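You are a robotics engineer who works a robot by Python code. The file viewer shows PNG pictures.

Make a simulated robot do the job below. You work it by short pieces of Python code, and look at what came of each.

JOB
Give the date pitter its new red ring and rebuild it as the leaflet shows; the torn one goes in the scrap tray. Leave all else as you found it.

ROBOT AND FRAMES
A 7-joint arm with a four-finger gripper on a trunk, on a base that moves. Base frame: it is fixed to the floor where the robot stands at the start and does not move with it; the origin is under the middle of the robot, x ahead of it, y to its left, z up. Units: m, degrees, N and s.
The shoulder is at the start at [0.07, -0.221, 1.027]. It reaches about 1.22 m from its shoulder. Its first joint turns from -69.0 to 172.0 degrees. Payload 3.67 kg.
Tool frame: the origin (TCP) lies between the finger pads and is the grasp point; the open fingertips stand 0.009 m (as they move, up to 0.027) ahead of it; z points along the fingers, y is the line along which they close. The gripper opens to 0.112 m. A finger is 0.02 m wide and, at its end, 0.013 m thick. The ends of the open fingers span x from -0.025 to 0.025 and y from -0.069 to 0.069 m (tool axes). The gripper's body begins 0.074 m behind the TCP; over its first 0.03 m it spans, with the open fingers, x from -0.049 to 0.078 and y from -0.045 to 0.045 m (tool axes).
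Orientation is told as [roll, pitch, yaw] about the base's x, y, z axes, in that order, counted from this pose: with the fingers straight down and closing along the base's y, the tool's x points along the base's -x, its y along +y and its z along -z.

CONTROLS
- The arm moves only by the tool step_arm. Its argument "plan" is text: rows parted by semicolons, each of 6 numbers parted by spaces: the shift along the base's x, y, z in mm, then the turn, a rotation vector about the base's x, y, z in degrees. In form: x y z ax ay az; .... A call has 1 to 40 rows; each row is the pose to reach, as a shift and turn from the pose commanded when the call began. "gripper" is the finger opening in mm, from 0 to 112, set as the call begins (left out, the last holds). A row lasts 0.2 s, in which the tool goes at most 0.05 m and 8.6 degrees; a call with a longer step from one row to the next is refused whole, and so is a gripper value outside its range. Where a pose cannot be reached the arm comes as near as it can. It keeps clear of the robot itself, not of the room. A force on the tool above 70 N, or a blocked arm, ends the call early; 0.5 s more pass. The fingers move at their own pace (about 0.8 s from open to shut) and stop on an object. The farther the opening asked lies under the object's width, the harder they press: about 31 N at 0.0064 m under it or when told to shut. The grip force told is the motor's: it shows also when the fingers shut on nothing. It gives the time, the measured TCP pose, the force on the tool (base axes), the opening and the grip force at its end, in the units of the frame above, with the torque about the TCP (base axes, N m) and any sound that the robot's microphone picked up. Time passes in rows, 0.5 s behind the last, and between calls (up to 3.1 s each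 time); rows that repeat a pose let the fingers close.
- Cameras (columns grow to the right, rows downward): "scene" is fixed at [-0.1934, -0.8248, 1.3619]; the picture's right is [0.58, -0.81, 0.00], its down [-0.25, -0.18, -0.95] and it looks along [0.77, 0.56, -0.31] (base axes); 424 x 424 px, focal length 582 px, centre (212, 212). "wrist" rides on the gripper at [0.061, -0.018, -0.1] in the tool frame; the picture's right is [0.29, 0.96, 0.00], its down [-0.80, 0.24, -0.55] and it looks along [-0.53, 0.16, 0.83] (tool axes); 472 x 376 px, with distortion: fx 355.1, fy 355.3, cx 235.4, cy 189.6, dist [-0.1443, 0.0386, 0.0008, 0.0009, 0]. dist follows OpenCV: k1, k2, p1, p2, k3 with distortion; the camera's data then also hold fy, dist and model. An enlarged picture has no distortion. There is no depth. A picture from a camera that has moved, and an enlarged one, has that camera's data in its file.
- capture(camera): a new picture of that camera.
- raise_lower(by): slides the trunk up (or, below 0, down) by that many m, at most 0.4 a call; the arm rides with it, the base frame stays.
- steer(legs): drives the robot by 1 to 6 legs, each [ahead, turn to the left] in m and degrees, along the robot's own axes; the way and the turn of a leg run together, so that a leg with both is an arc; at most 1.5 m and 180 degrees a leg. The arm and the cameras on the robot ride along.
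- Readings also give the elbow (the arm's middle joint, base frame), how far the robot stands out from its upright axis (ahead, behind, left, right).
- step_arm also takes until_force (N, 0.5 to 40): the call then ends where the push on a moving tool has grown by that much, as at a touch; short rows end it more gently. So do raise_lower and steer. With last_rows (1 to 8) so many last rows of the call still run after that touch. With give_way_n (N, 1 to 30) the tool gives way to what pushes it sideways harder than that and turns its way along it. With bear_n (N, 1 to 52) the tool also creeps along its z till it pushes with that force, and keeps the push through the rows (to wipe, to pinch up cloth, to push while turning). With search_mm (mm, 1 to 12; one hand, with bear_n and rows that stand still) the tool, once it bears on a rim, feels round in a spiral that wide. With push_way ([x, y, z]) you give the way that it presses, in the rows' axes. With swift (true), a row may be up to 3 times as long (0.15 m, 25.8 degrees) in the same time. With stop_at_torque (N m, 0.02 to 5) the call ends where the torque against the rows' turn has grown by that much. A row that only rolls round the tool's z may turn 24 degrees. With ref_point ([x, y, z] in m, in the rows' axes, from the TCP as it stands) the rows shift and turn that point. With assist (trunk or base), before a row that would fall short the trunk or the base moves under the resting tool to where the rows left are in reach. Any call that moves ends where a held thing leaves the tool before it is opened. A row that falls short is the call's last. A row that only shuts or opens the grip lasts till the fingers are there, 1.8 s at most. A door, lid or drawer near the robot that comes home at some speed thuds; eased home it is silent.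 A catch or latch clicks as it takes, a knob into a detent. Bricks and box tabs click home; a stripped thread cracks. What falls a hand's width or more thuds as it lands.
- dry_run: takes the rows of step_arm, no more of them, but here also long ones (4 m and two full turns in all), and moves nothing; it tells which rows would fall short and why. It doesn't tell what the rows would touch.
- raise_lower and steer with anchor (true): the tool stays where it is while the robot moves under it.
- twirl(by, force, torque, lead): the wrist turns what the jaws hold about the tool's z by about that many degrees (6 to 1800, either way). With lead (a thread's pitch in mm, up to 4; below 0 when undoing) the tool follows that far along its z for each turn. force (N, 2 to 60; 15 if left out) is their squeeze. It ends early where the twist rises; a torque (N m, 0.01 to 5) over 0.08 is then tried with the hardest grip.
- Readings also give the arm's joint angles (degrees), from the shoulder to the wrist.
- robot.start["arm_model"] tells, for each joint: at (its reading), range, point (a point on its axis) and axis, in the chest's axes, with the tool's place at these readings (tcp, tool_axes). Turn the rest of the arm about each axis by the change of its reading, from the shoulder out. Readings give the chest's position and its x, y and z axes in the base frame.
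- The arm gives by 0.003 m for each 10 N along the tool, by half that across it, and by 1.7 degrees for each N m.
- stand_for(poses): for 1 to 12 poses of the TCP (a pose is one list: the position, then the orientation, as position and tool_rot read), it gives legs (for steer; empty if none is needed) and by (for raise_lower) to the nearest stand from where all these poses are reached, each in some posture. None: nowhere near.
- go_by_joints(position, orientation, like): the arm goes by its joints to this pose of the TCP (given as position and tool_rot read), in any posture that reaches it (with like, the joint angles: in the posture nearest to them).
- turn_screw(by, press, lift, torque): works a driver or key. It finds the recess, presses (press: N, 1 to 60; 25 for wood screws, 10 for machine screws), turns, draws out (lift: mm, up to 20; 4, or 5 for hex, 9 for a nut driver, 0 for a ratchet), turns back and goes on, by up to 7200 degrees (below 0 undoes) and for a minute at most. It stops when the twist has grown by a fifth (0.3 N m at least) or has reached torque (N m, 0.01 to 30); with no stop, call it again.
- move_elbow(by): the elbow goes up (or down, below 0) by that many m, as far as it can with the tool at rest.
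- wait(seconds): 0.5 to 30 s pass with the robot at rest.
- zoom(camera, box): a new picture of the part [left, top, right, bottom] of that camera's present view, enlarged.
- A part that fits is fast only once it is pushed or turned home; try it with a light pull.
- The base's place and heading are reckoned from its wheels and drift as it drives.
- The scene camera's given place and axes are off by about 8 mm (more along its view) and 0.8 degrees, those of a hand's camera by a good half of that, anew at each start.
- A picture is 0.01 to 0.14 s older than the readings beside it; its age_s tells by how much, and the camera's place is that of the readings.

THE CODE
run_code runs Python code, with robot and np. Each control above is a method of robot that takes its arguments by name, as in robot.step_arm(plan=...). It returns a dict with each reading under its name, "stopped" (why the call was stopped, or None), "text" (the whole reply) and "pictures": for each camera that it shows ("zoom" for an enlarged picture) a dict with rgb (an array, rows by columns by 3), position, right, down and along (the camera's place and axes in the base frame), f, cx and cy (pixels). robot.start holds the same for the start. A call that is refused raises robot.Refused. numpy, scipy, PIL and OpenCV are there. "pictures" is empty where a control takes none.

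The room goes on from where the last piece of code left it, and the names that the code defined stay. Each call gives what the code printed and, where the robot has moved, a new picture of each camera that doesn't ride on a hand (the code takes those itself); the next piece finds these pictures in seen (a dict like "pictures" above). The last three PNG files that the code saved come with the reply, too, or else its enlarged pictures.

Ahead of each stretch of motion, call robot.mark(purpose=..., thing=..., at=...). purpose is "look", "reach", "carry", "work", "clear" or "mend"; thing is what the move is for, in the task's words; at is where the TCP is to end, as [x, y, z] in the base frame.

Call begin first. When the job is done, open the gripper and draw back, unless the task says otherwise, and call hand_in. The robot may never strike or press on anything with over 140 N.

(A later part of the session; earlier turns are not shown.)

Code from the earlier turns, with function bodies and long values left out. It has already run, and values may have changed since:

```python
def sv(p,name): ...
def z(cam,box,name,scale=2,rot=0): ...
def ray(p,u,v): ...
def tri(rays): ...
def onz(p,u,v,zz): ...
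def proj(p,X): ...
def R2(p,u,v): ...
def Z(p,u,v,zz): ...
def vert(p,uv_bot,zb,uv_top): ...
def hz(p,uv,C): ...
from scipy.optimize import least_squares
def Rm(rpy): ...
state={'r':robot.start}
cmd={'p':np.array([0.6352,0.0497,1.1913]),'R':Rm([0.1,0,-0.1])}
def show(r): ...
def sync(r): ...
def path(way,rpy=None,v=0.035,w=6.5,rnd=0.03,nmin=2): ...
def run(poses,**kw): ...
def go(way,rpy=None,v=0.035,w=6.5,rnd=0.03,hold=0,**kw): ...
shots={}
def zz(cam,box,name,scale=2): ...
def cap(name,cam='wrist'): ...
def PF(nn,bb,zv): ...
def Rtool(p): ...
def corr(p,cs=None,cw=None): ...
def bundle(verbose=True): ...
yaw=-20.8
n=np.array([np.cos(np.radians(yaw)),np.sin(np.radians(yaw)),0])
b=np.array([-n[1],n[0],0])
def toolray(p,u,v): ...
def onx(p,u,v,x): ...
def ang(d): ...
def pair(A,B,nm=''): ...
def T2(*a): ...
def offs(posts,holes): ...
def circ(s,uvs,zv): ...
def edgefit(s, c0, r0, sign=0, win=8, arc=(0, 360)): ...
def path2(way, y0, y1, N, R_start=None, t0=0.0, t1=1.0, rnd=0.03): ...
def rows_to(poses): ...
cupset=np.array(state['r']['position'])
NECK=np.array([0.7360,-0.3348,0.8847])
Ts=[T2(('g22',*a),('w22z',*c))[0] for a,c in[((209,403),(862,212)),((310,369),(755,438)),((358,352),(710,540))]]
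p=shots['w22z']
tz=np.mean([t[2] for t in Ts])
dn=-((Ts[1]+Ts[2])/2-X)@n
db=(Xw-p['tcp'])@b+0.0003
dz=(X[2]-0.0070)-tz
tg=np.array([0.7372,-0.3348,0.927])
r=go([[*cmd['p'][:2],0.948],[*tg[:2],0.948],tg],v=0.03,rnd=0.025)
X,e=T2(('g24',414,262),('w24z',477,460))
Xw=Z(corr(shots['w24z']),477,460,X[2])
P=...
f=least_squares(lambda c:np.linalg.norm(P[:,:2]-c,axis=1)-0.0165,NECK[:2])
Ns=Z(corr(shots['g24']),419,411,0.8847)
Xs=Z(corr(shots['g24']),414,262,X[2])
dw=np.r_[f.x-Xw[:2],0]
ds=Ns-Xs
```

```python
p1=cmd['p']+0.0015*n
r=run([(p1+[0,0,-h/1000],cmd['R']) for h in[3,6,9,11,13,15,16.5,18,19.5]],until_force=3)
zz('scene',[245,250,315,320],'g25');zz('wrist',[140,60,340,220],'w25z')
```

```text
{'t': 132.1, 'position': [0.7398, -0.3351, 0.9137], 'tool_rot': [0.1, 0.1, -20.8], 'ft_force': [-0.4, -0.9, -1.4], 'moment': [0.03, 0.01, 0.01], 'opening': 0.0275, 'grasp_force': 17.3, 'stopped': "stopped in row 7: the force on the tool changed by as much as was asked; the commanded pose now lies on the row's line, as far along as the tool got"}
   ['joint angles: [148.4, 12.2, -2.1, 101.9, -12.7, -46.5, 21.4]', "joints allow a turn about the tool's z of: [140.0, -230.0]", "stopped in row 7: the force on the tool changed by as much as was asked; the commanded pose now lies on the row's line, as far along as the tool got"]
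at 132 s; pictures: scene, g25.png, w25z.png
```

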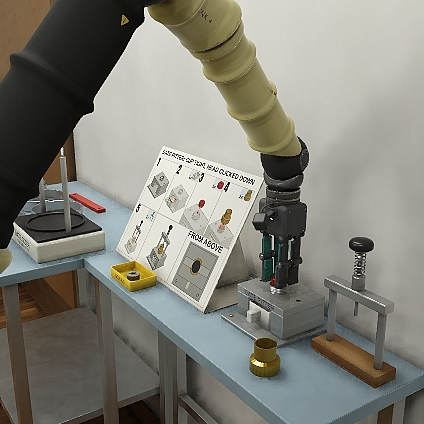

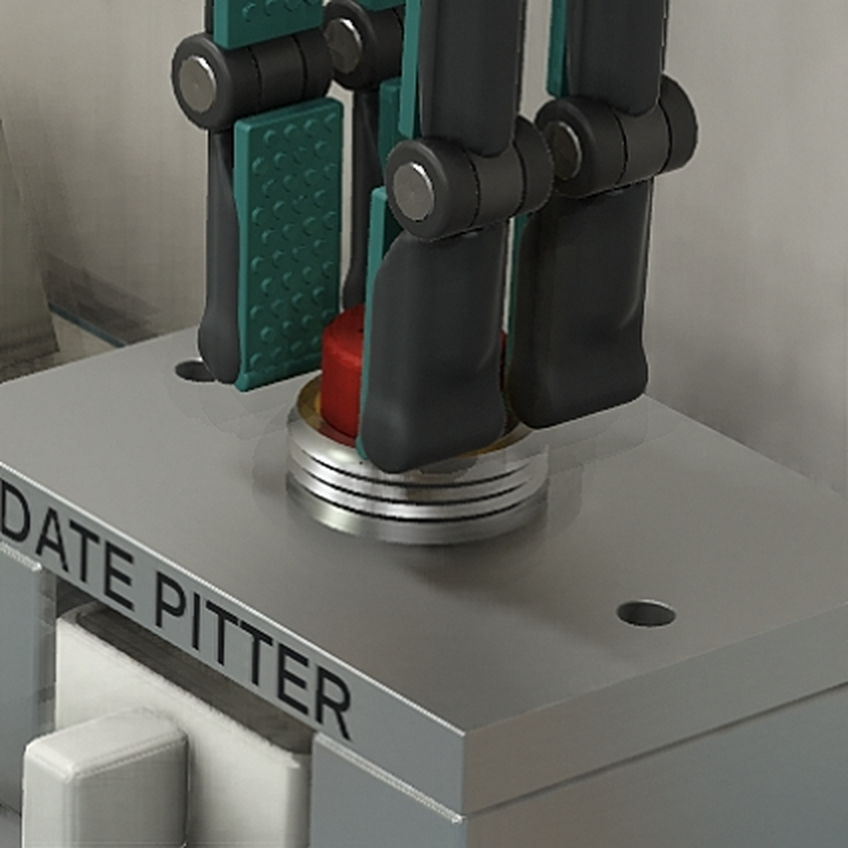

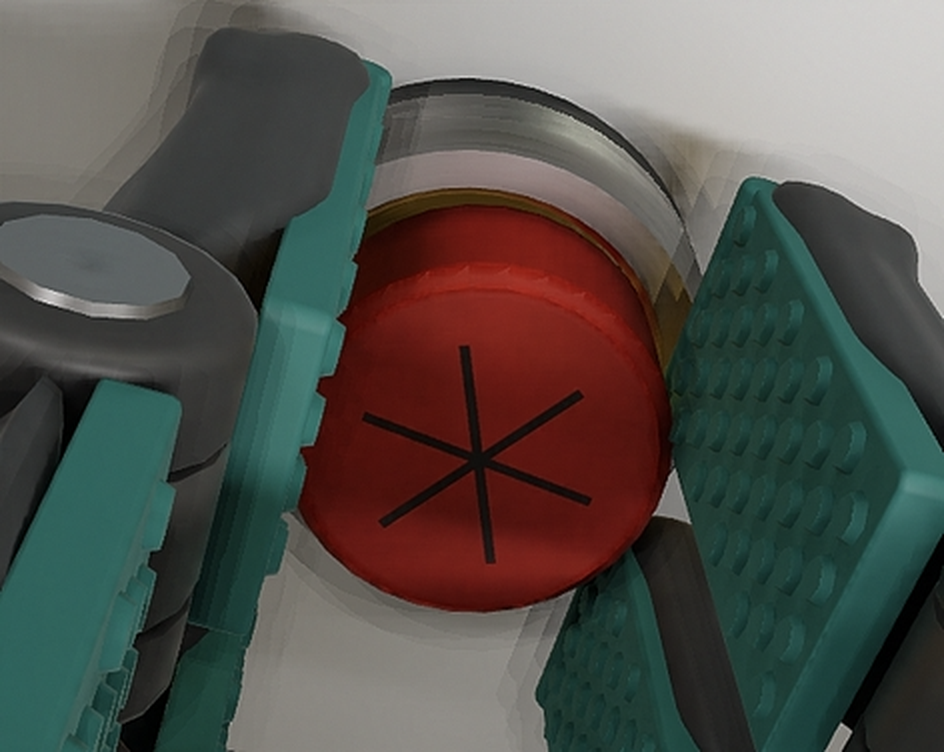

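```python
X,e=T2(('g25',416,340),('w25z',477,460));print(X,e)
Xw=Z(corr(shots['w25z']),477,460,X[2])
P=np.array([Z(corr(shots['w25z']),*q,0.8847) for q in[(372,211),(420,193),(468,187),(540,198),(600,233),(650,293)]])
f=least_squares(lambda c:np.linalg.norm(P[:,:2]-c,axis=1)-0.0165,NECK[:2]);print('neck wrist',f.x,np.abs(f.fun).max(),'ring wrist',Xw)
Xs=Z(corr(shots['g25']),416,340,X[2])
dw=np.r_[f.x-Xw[:2],0];ds=Ns-Xs;ds[2]=0;print('wrist',dw@n,dw@b,'scene',ds@n,ds@b)
cmd['R']=Rm([0,0,yaw]);p1=cmd['p']+dw*0.8
r=run([(p1+[0,0,-h/1000],cmd['R']) for h in[0.5,1.5,2.5,3.5,4.5,5.5]],until_force=5)
zz('scene',[245,250,315,320],'g26');zz('wrist',[140,60,340,220],'w26z')
```

```text
[ 0.73773067 -0.33417821  0.89646931] [np.float64(0.0008752350293210004), np.float64(0.0008752350293207267)]
neck wrist [ 0.73755029 -0.33535448] 8.971417216551564e-05 ring wrist [ 0.73838072 -0.334847    0.89646931]
wrist -0.0005960978667592624 -0.0007693018259787304 scene -0.00016910765189313983 -0.0015275385903719383
{'t': 133.6, 'position': [0.7379, -0.3369, 0.9105], 'tool_rot': [0.0, 0.1, -20.8], 'ft_force': [-1.3, 0.5, 1.4], 'moment': [0.0, -0.04, -0.02], 'opening': 0.0275, 'grasp_force': 17.8, 'stopped': "stopped in row 5: the force on the tool changed by as much as was asked; the commanded pose now lies on the row's line, as far along as the tool got"}
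   ['joint angles: [148.2, 12.2, -2.1, 102.0, -12.7, -46.2, 21.4]', "joints allow a turn about the tool's z of: [140.0, -230.0]", "stopped in row 5: the force on the tool changed by as much as was asked; the commanded pose now lies on the row's line, as far along as the tool got"]
at 134 s; pictures: scene, g26.png, w26z.png
```

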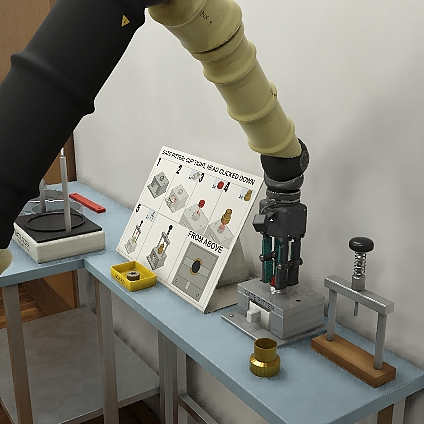

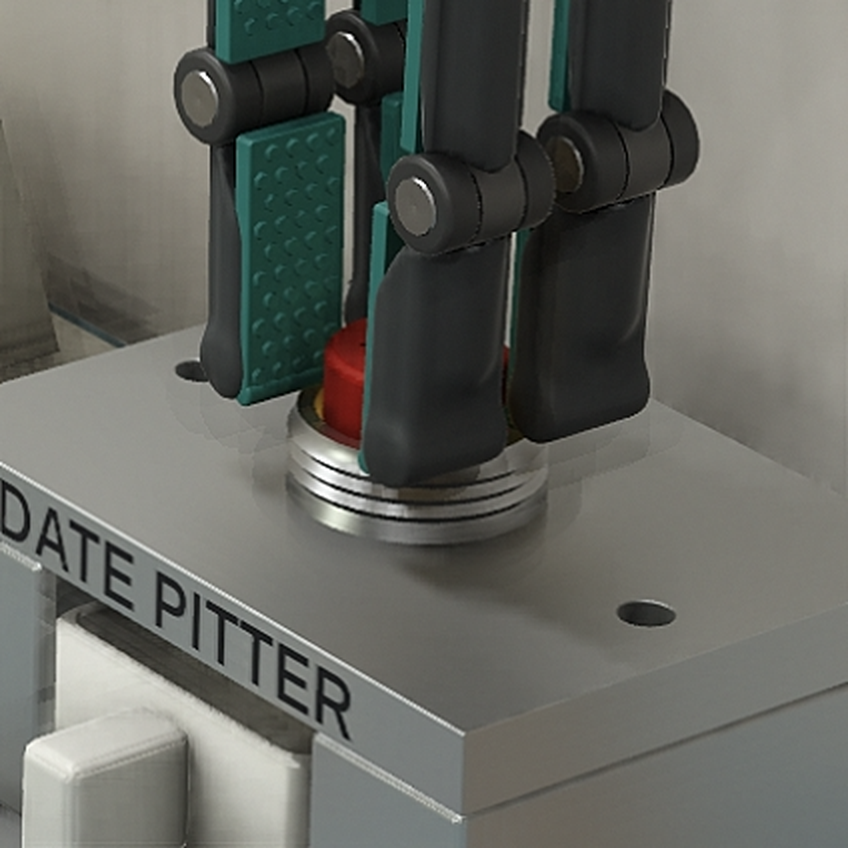

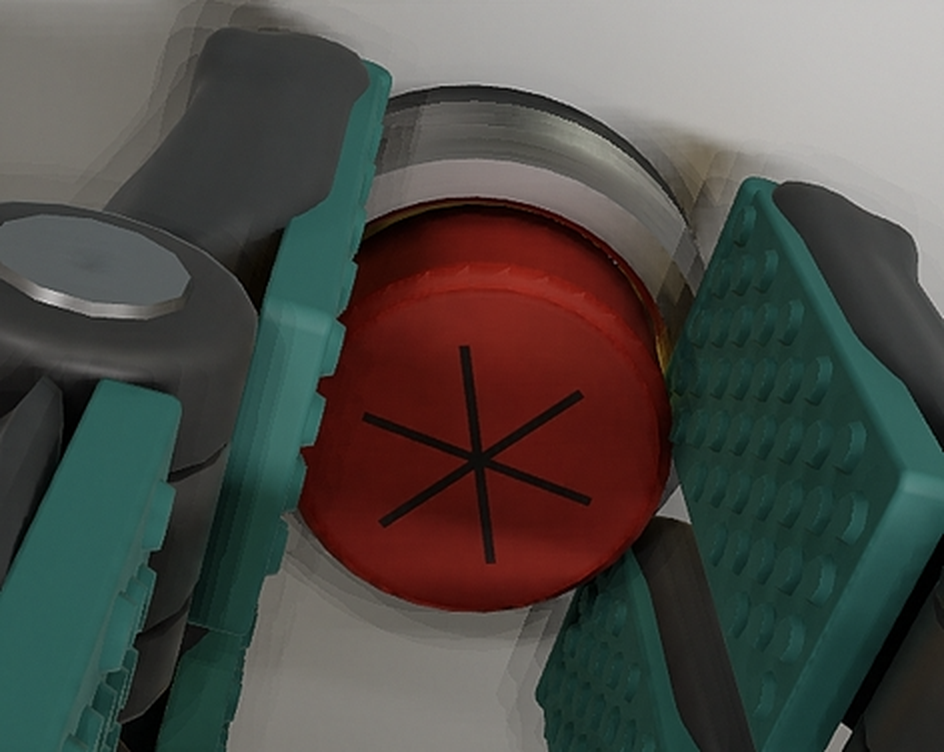

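```python
cmd['R']=Rm([0,0,yaw])
robot.mark(purpose='clear',thing='new red ring',at=list(cmd['p']+[0,0,0.04]))
r=run([(cmd['p']+[0,0,0.0005],cmd['R'])],gripper=42)
r=go([cmd['p']+[0,0,0.038]],v=0.025)
zz('scene',[245,250,315,320],'g27');zz('wrist',[160,60,320,190],'w27z');zz('scene',[228,320,298,390],'s27')
```

```text
{'t': 134.1, 'position': [0.7379, -0.336, 0.9119], 'tool_rot': [0.1, 0.1, -20.8], 'ft_force': [-0.1, 0.8, 0.1], 'moment': [0.04, 0.01, 0.02], 'opening': 0.0414, 'grasp_force': 0.1, 'stopped': None}
   ['joint angles: [148.3, 12.1, -2.1, 102.1, -12.6, -46.2, 21.4]', "joints allow a turn about the tool's z of: [140.0, -230.0]"]
{'t': 135.0, 'position': [0.7389, -0.3368, 0.949], 'tool_rot': [0.1, 0.1, -20.8], 'ft_force': [0.4, 0.6, -0.3], 'moment': [0.01, -0.05, 0.01], 'opening': 0.0414, 'grasp_force': 0.0, 'stopped': None}
   ['joint angles: [150.8, 11.9, -2.1, 100.8, -12.1, -49.9, 21.0]', "joints allow a turn about the tool's z of: [130.0, -230.0]"]
at 135 s; pictures: scene, g27.png, w27z.png, s27.png
```

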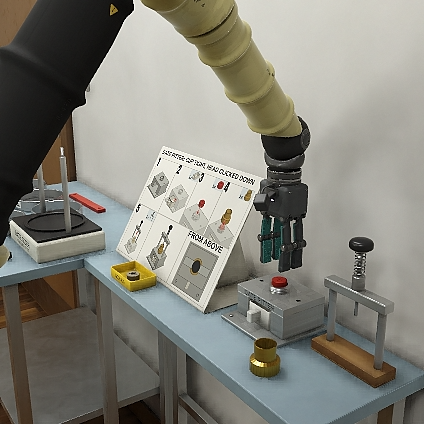

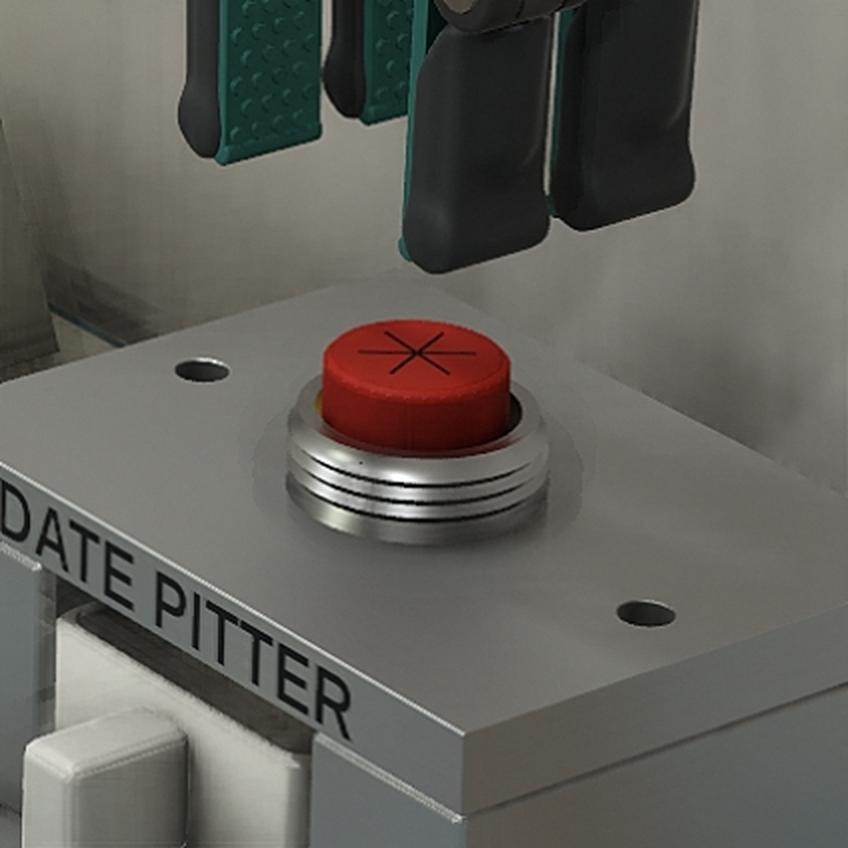

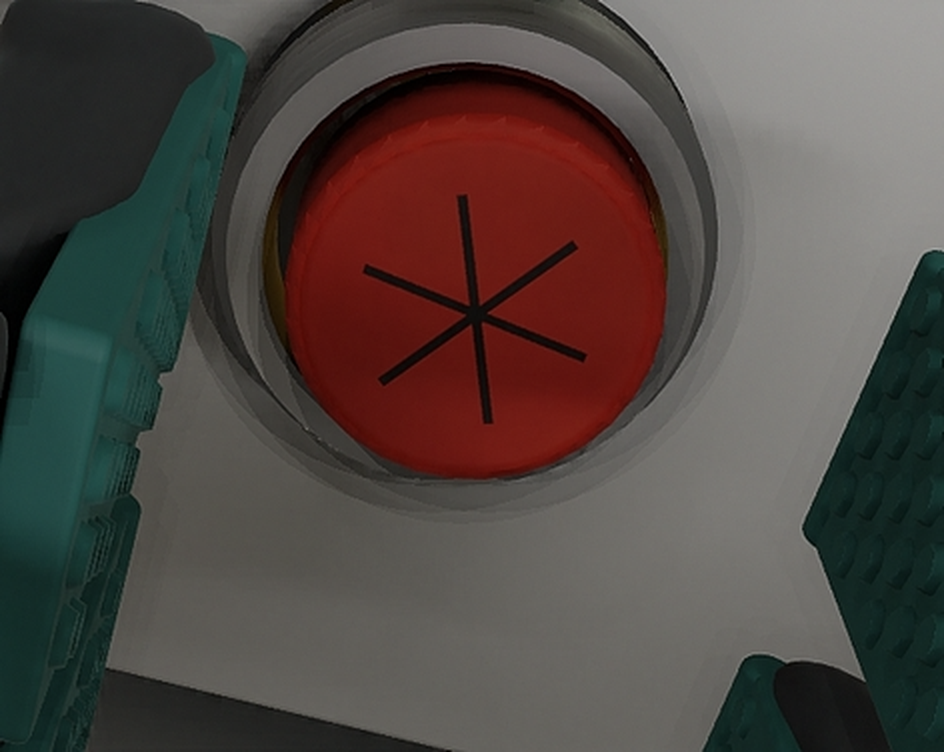

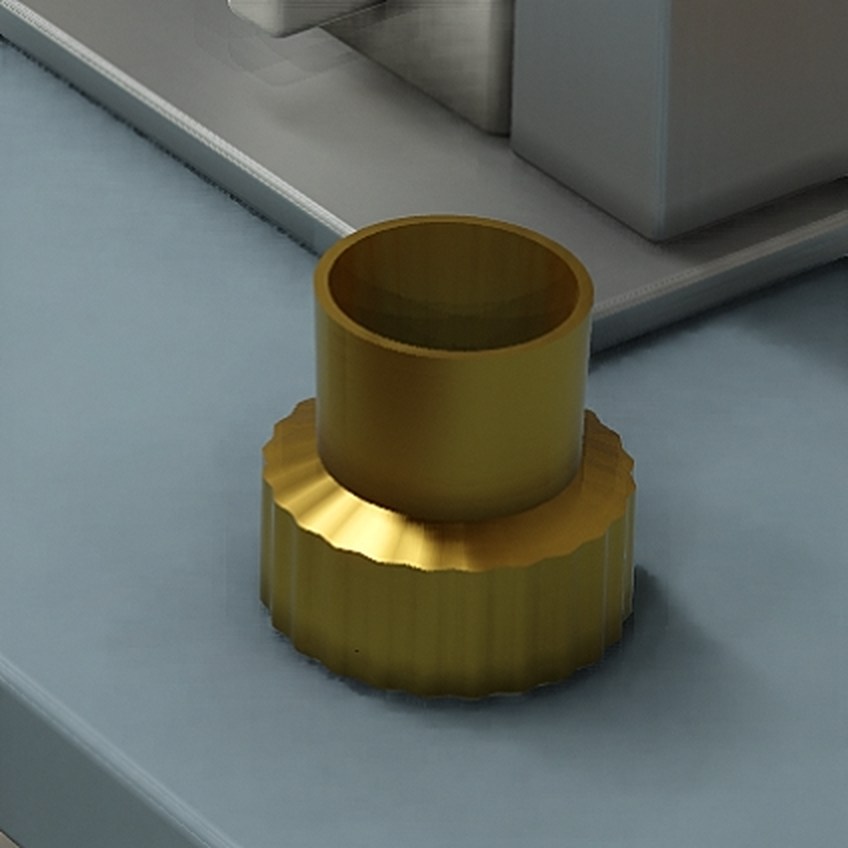

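```python
print(T2(('g27',417,353),('w27z',475,314)))
c,rr,e=circ('s27',[(328,285),(580,285),(454,221),(454,351)],0.850);print(c,rr,e,cupset)
tg=np.array([c[0]+0.0008,c[1]+0.0004,0.886])
robot.mark(purpose='reach',thing='cup',at=[c[0],c[1],0.834])
r=go([[*tg[:2],0.945],tg],v=0.032,rnd=0.04,gripper=66)
zz('scene',[228,320,298,390],'g28');zz('wrist',[130,40,330,200],'w28z')
```

```text
(array([ 0.73686228, -0.33378464,  0.89409029]), [np.float64(0.00017475477016546577), np.float64(0.00017475477016529553)])
[ 0.5788349 -0.3960519  0.85     ] 0.017556125007623085 1.6162009568786856e-05 [ 0.5766 -0.3979  0.8357]
{'t': 137.1, 'position': [0.5802, -0.395, 0.8858], 'tool_rot': [0.2, 0.2, -20.7], 'ft_force': [-0.9, -0.4, 0.1], 'moment': [0.01, 0.02, -0.03], 'opening': 0.0656, 'grasp_force': 0.1, 'stopped': None}
   ['joint angles: [159.4, 15.9, -12.2, 122.6, -17.7, -35.1, 18.2]', "joints allow a turn about the tool's z of: [150.0, -230.0]"]
at 137 s; pictures: scene, g28.png, w28z.png
```

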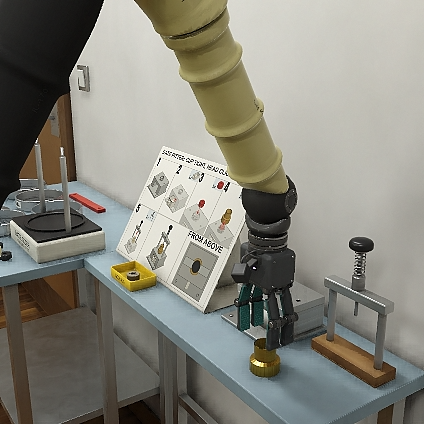

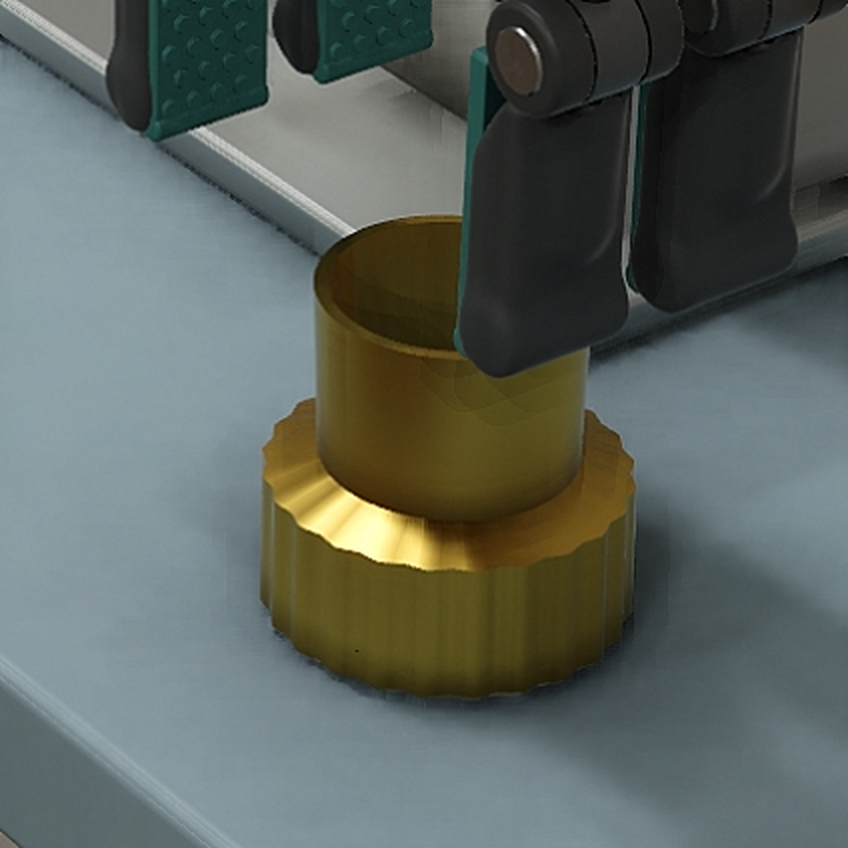

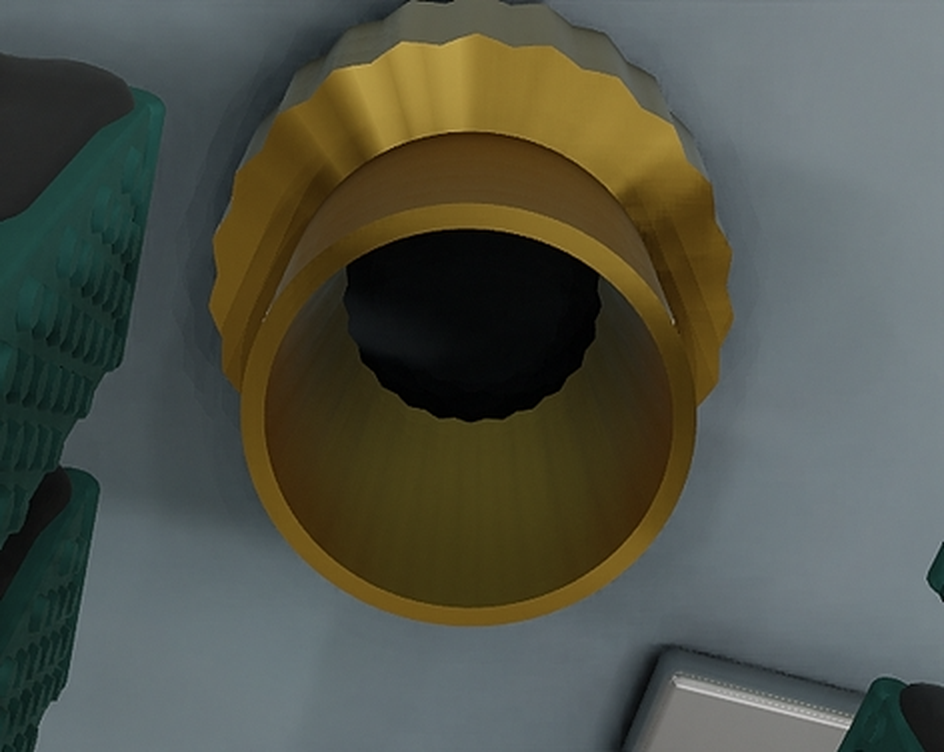

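```python
def rim(s,uvs,R=0.01745):
    zv=shots[s]['tcp'][2]-0.02
    c,rr,e=circ(s,uvs,zv);cz=corr(shots[s])['position'][2]
    for i in range(2):
        zv=cz+(zv-cz)*R/rr;c,rr,e=circ(s,uvs,zv)
    E=edgefit(s,c,rr,win=4)
    for i in range(3):
        c,rr,e=circ(s,E,zv);zv=cz+(zv-cz)*R/rr
    return c,e
c,e=rim('w28z',[(265,420),(673,420),(469,229),(469,608)]);d=c-shots['w28z']['tcp'];print(c,e,d@n,d@b,d[2])
c2,e=rim('w12u',[(369,413),(600,413),(484,321),(484,503)]);d2=c2-shots['w12u']['tcp'];print('held before',d2@n,d2@b,d2[2],e)
dl=np.r_[d[:2],0]
assert np.linalg.norm(dl)<0.006
p1=np.r_[cmd['p'][:2]+dl[:2],0.8325]
r=go([[*p1[:2],0.87],p1],[0,0,yaw],v=0.02)
r=run([(cmd['p'],cmd['R'])],gripper=0)
zz('scene',[228,320,298,390],'g29');zz('wrist',[140,70,340,270],'w29z')
```

```text
[ 0.57623458 -0.39847323  0.85057047] 6.351437856770559e-05 -0.002473609360623184 -0.004655015449022352 -0.0352295271409897
held before -0.0018428308265742374 -0.0007234147080361818 0.016712920146806143 0.0004632268791833899
{'t': 138.3, 'position': [0.5747, -0.3981, 0.8332], 'tool_rot': [0.2, 0.2, -20.7], 'ft_force': [0.3, 0.1, -1.2], 'moment': [-0.04, -0.01, -0.02], 'opening': 0.0656, 'grasp_force': 0.0, 'stopped': None}
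   ['joint angles: [154.4, 16.4, -12.8, 123.8, -18.3, -28.8, 18.2]', "joints allow a turn about the tool's z of: [180.0, -230.0]"]
{'t': 139.6, 'position': [0.5749, -0.3981, 0.8331], 'tool_rot': [0.2, 0.2, -20.7], 'ft_force': [0.1, 0.1, -0.4], 'moment': [0.0, 0.02, 0.03], 'opening': 0.0507, 'grasp_force': 30.3, 'stopped': None}
   ['mean force: [-0.07, -0.06, 0.35]', 'joint angles: [154.4, 16.8, -12.5, 123.8, -19.2, -29.0, 19.0]', "joints allow a turn about the tool's z of: [180.0, -230.0]"]
at 140 s; pictures: scene, g29.png, w29z.png
```

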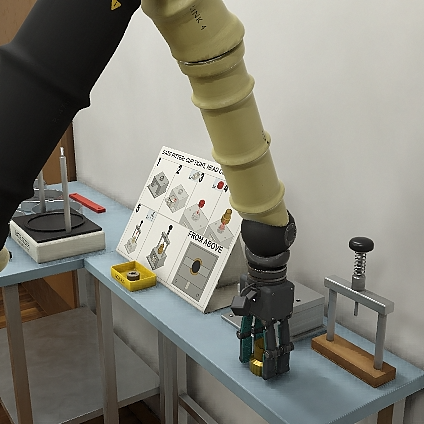

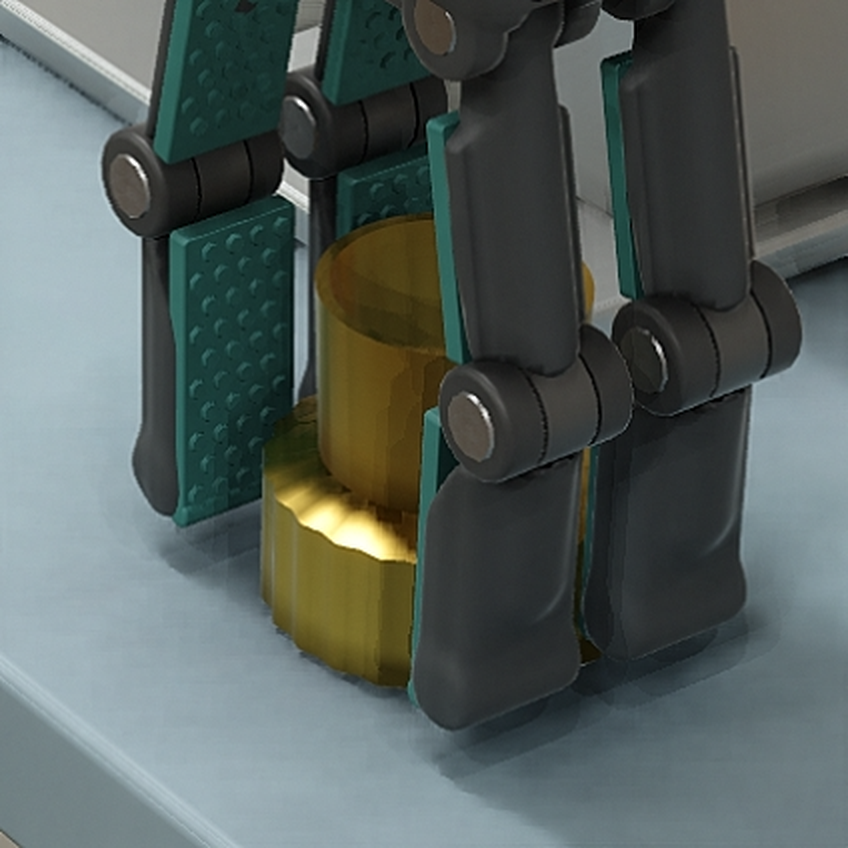

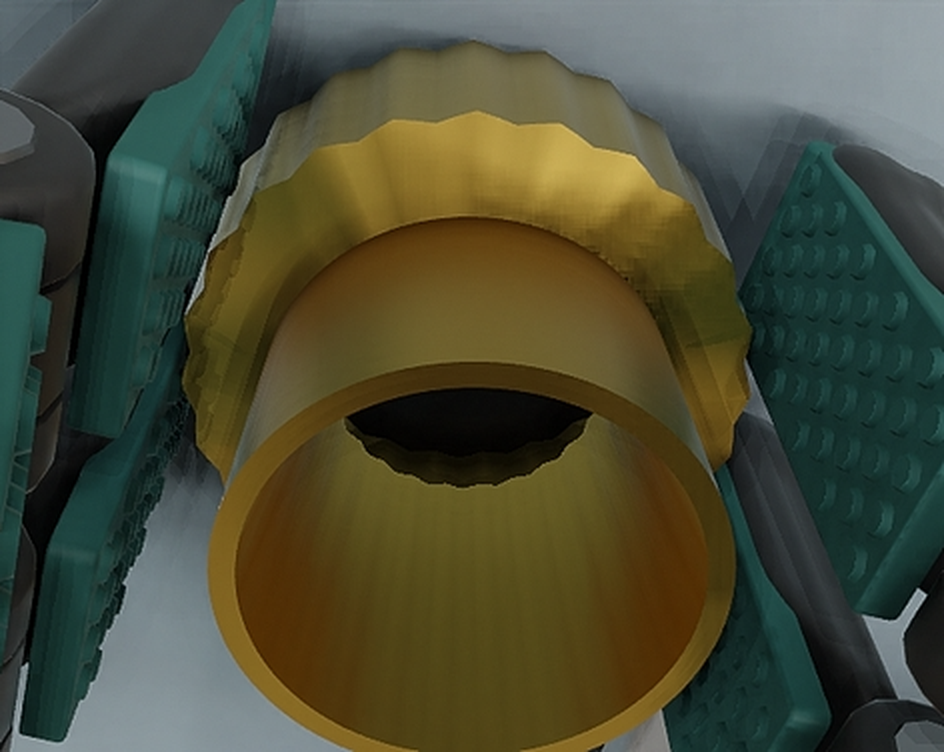

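```python
c,e=rim('w29z',[(235,570),(708,570),(471,388),(471,752)]) if False else circ('w29z',[(235,570),(708,570),(471,388),(300,440),(645,440)],0.8503)[0],0
d=c-shots['w29z']['tcp'];print(d@n,d@b,d[2])
robot.mark(purpose='carry',thing='cup',at=[0.736,-0.335,0.917])
tg=np.array([0.7365,-0.3348,0.934]);y1=yaw+90
ps=path2([[*cmd['p'][:2],0.955],[*tg[:2],0.955],tg],yaw,y1,17,t0=0.05,t1=0.95,rnd=0.025)
print(robot.dry_run(plan=rows_to(ps))['text'])
r=run(ps)
zz('scene',[245,245,315,315],'g30');zz('wrist',[0,0,472,376],'w30u')
```

```text
0.0008577913866678367 0.001204440145761438 0.017199999999999993
every row is in reach
{'t': 143.5, 'position': [0.7355, -0.3339, 0.9326], 'tool_rot': [0.1, -0.1, 69.3], 'ft_force': [-0.1, 0.0, -1.6], 'moment': [0.04, 0.03, -0.03], 'opening': 0.0507, 'grasp_force': 30.6, 'stopped': None}
   ['joint angles: [147.8, 30.0, 15.1, 101.9, -40.7, -56.8, -46.6]', "joints allow a turn about the tool's z of: [220.0, -140.0]"]
at 143 s; pictures: scene, g30.png, w30u.png
```

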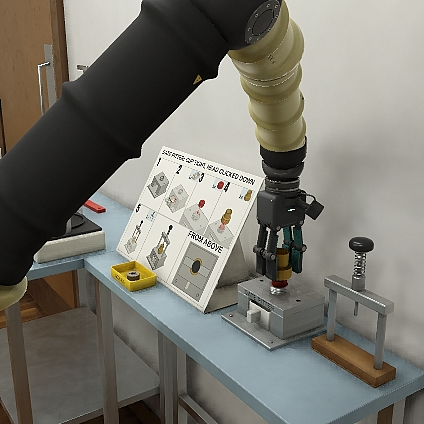

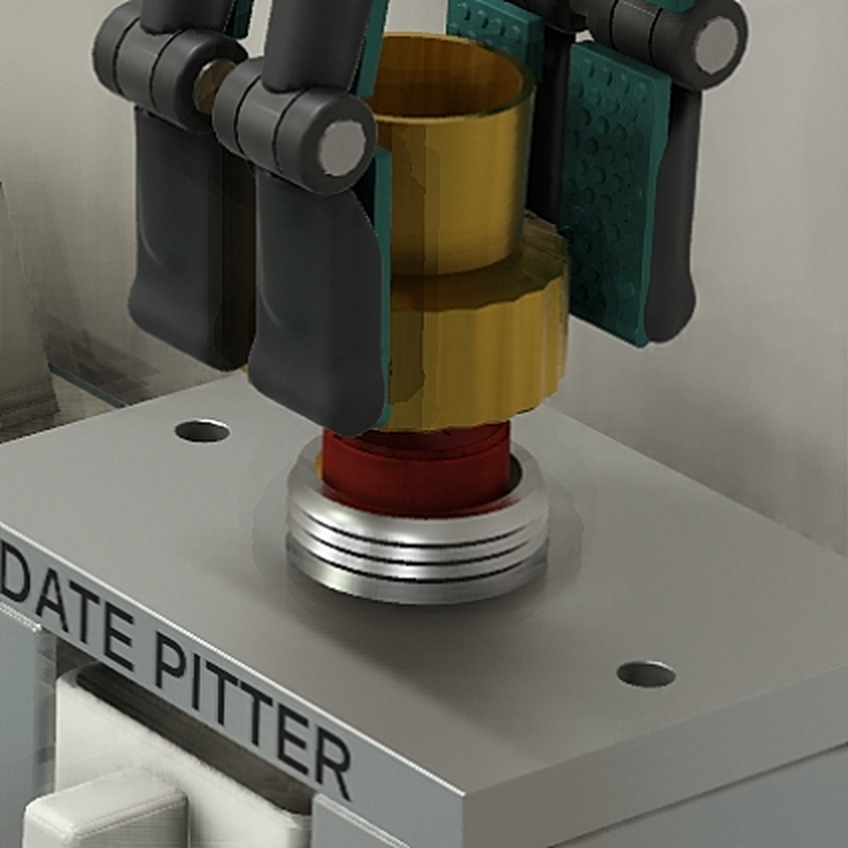

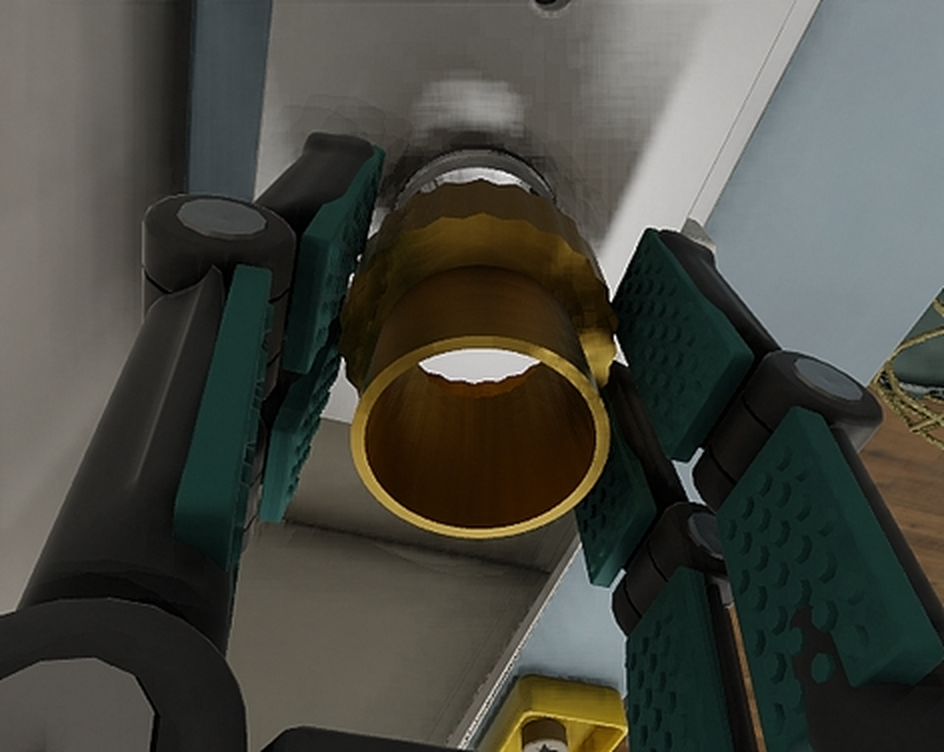

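```python
zz('wrist',[150,60,330,280],'w30z');zz('wrist',[180,60,300,130],'w30y')
```

```text
at 143 s; pictures: w30z.png, w30y.png
```

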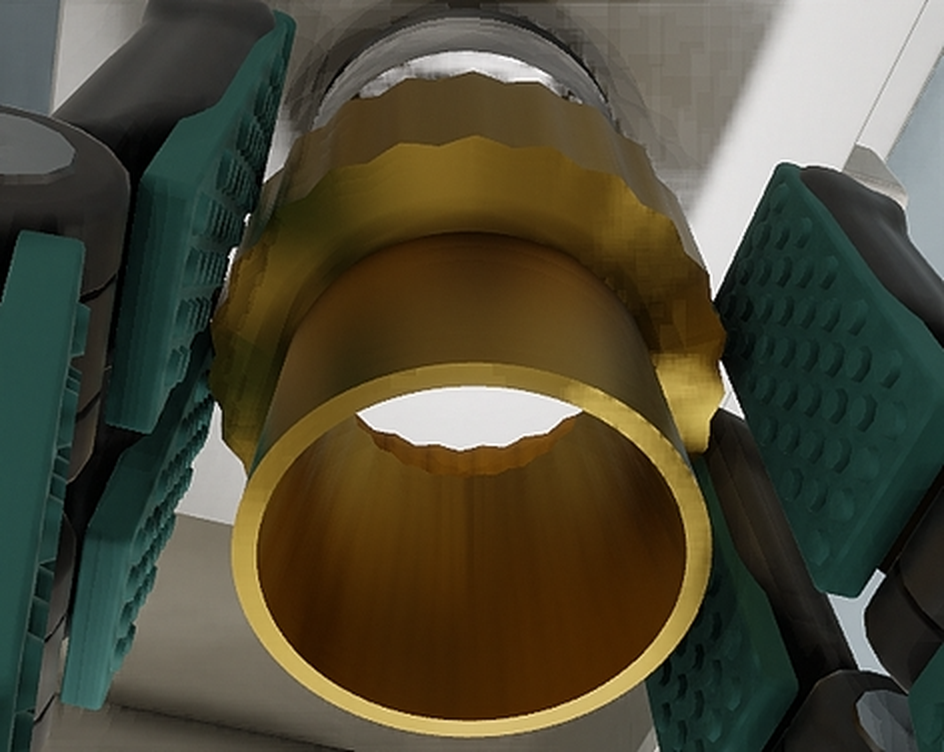

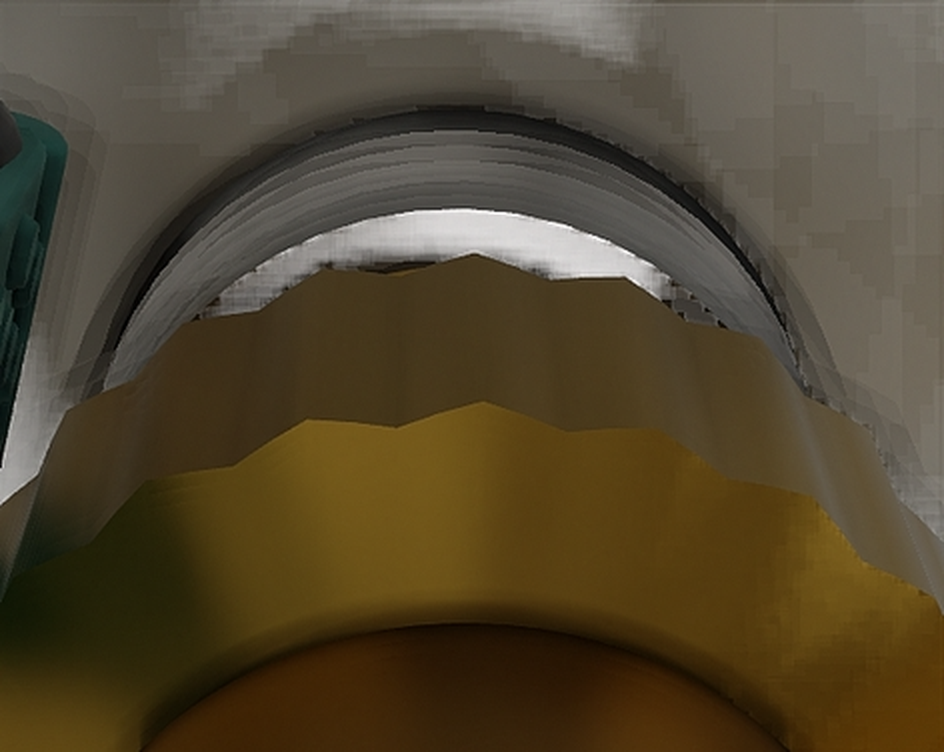

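```python
def fitc(s,uvs,zv,R):
    P=np.array([Z(corr(shots[s]),*q,zv)[:2] for q in uvs]);f=least_squares(lambda c:np.linalg.norm(P-c,axis=1)-R,NECK[:2]);return np.r_[f.x,0],np.abs(f.fun).max()
# outer edge of the neck's top face, radius from the earlier wrist view
print(circ('w13z',[(221,265),(300,108),(455,47),(600,100),(688,260)],0.8847))
Rn=circ('w13z',[(221,265),(300,108),(455,47),(600,100),(688,260)],0.8847)[1]
Nw,e=fitc('w30y',[(215,300),(290,248),(370,219),(465,208),(560,224),(640,258),(700,303)],0.8847,Rn);print('neck wrist',Nw,e)
cw,e=rim('w30z',[(257,550),(687,550),(472,386),(472,720)]);print('cup wrist',cw,e)
cs,e=fitc('g30',[(400,33),(460,37),(510,53),(534,80),(515,104),(470,117),(410,121)],cw[2],0.01925);print('cup scene',cs,e)
print('cup orig scene',fitc('g5z',[(245,111),(490,111),(367,64),(367,158)],0.9262,0.01925),Ns)
dw=Nw-np.r_[cw[:2],0];print(dw@n,dw@b,dw@shots['pA']['right'])
ds=np.r_[Ns[:2],0]-cs;print(ds@n,ds@b,ds@shots['pA']['right'])
```

```text
(array([ 0.73705011, -0.3350221 ,  0.8847    ]), np.float64(0.019615649096297327), np.float64(0.00018614694518715585))
neck wrist [ 0.73749996 -0.33504571  0.        ] 0.0001306489771138765
cup wrist [ 0.73759002 -0.33158309  0.9501288 ] 0.00025726645331277526
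cup scene [ 0.73974717 -0.32932872  0.        ] 0.0005594318719124892
cup orig scene (array([ 0.73607532, -0.33517951,  0.        ]), np.float64(0.0001291746780307662)) [ 0.73597247 -0.33518257  0.8847    ]
0.001145416358499918 -0.003268926695466671 0.002758364945028942
-0.0014499494195250656 -0.006812752298492966 0.002547726186022202
at 143 s; pictures: none, as the robot has not moved
```

```python
p1=cmd['p']+0.0012*n-0.0029*b
r=run([(p1+[0,0,-h/1000],cmd['R']) for h in[2,5,8,11,13,15,16.5,18,19.5,21,22.5]],until_force=4)
zz('scene',[245,245,315,315],'g31');zz('wrist',[150,60,330,280],'w31z')
```

```text
{'t': 145.8, 'position': [0.7375, -0.3366, 0.9171], 'tool_rot': [0.2, 0.0, 69.2], 'ft_force': [-0.4, 0.3, -1.7], 'moment': [0.0, 0.04, 0.0], 'opening': 0.0504, 'grasp_force': 29.3, 'stopped': "stopped in row 9: the force on the tool changed by as much as was asked; the commanded pose now lies on the row's line, as far along as the tool got"}
   ['joint angles: [146.8, 30.0, 14.6, 102.1, -41.1, -55.4, -46.6]', "joints allow a turn about the tool's z of: [230.0, -140.0]", "stopped in row 9: the force on the tool changed by as much as was asked; the commanded pose now lies on the row's line, as far along as the tool got"]
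at 146 s; pictures: scene, g31.png, w31z.png
```

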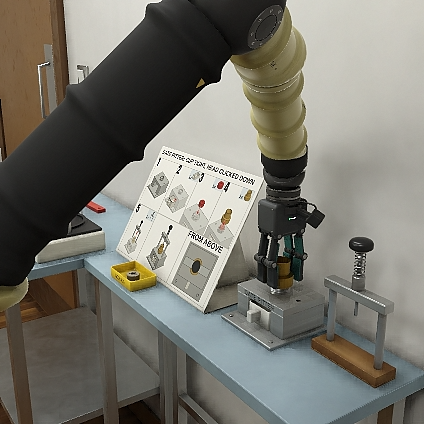

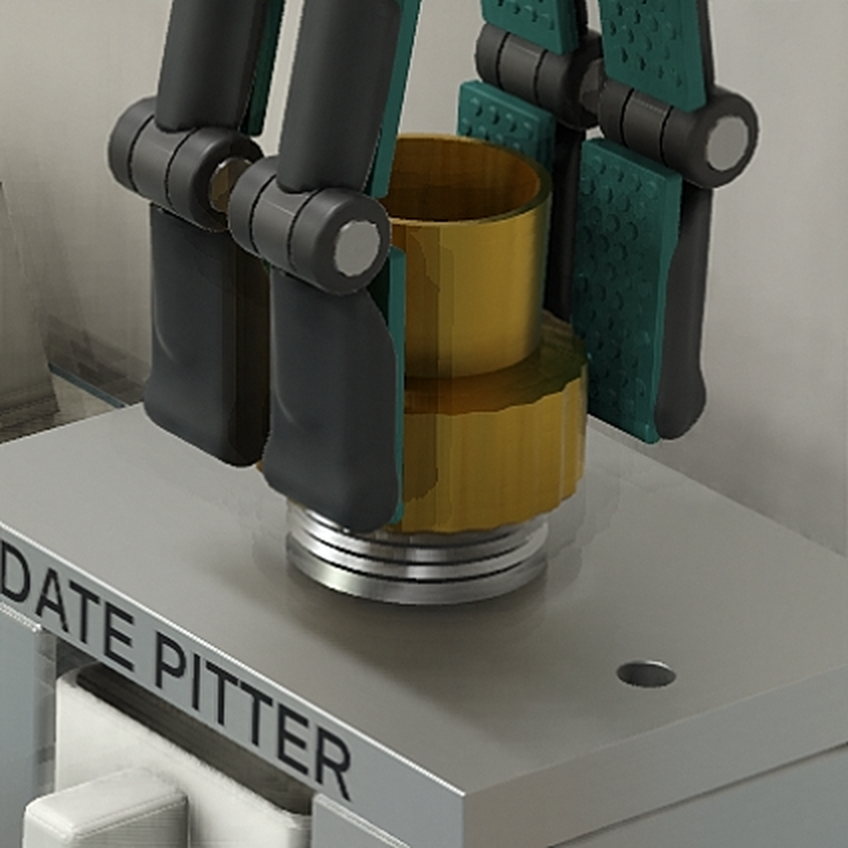

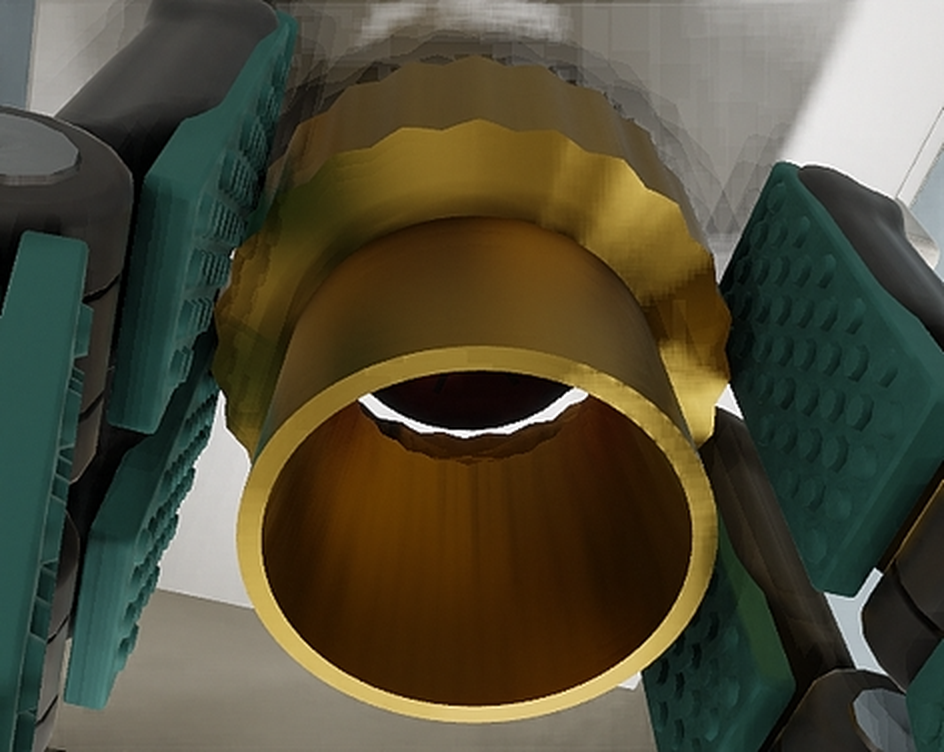

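```python
cw,e=rim('w31z',[(262,535),(692,535),(477,371),(477,705)]);d=cw-shots['w31z']['tcp'];print('cup rel',d@n,d@b,d[2],e)
print('cup scene',fitc('g31',[(420,134),(475,138),(525,155),(551,184),(530,208),(485,221),(425,225)],0.9353,0.01925))
robot.mark(purpose='work',thing='cup',at=[0.737,-0.335,0.909])
cmd['R']=Rm([0,0,y1])
rows='; '.join('0 0 0 0 0 %.1f'%(-a) for a in [0,8,22,40,60,80,100,120,140,160,178,192,200])
r=robot.step_arm(plan=rows,bear_n=5,stop_at_torque=0.35);state['r']=r;show(r);sync(r)
zz('scene',[245,245,315,315],'g32');zz('wrist',[150,60,330,280],'w32z')
```

```text
cup rel -0.0012146792610617913 0.0008552772617310198 0.018144082967240238 8.80686240966877e-05
cup scene (array([ 0.73576244, -0.33484754,  0.        ]), np.float64(0.0006144089750207207))
{'t': 149.2, 'position': [0.7366, -0.3361, 0.9163], 'tool_rot': [0.3, 0.5, -130.7], 'ft_force': [1.5, 3.5, 3.6], 'moment': [-0.05, -0.08, 0.01], 'opening': 0.0499, 'grasp_force': 29.2, 'stopped': None}
   ['joint angles: [143.8, -10.5, -23.0, 102.5, 29.3, -49.4, 97.4]', "joints allow a turn about the tool's z of: [20.0, -340.0]"]
at 149 s; pictures: scene, g32.png, w32z.png
```

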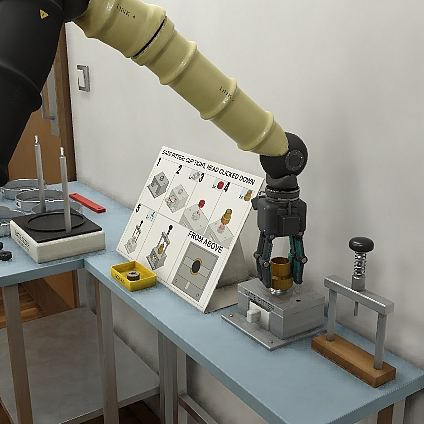

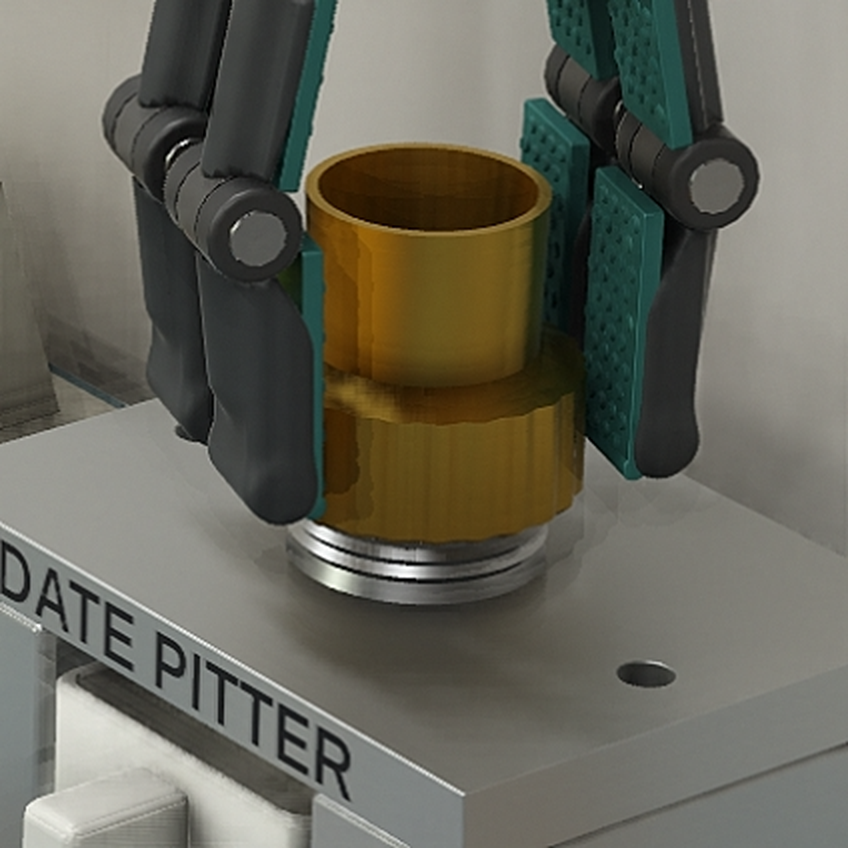

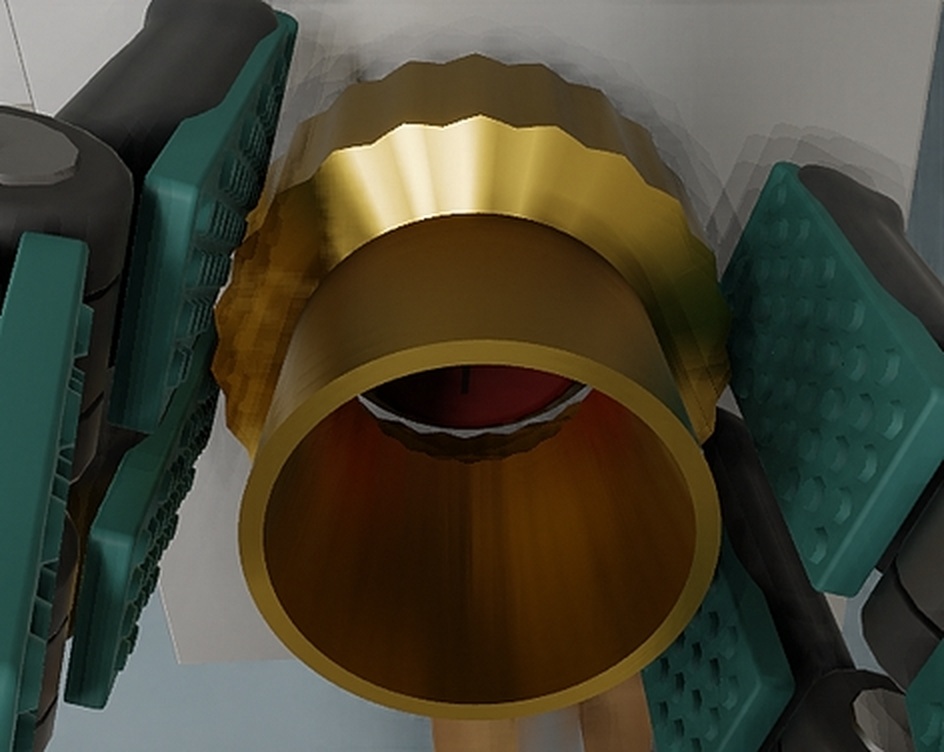

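```python
r=robot.twirl(by=1150,force=20,torque=0.9,lead=3);state['r']=r;show(r);sync(r)
zz('scene',[250,255,320,325],'g33');zz('wrist',[0,0,472,376],'w33u')
```

```text
{'t': 208.9, 'position': [0.7368, -0.3359, 0.9107], 'tool_rot': [-0.1, 1.0, -131.5], 'ft_force': [-0.4, -0.7, 0.1], 'moment': [0.01, -0.01, -0.01], 'opening': 0.075, 'grasp_force': 0.0, 'stopped': None}
   ['mean force: [0.24, -0.3, 0.16]', 'joint angles: [142.9, -11.5, -24.2, 102.6, 32.1, -49.8, 95.8]', 'fingers rolled: 900.0', 'strokes: 6']
at 209 s; pictures: scene, g33.png, w33u.png
```

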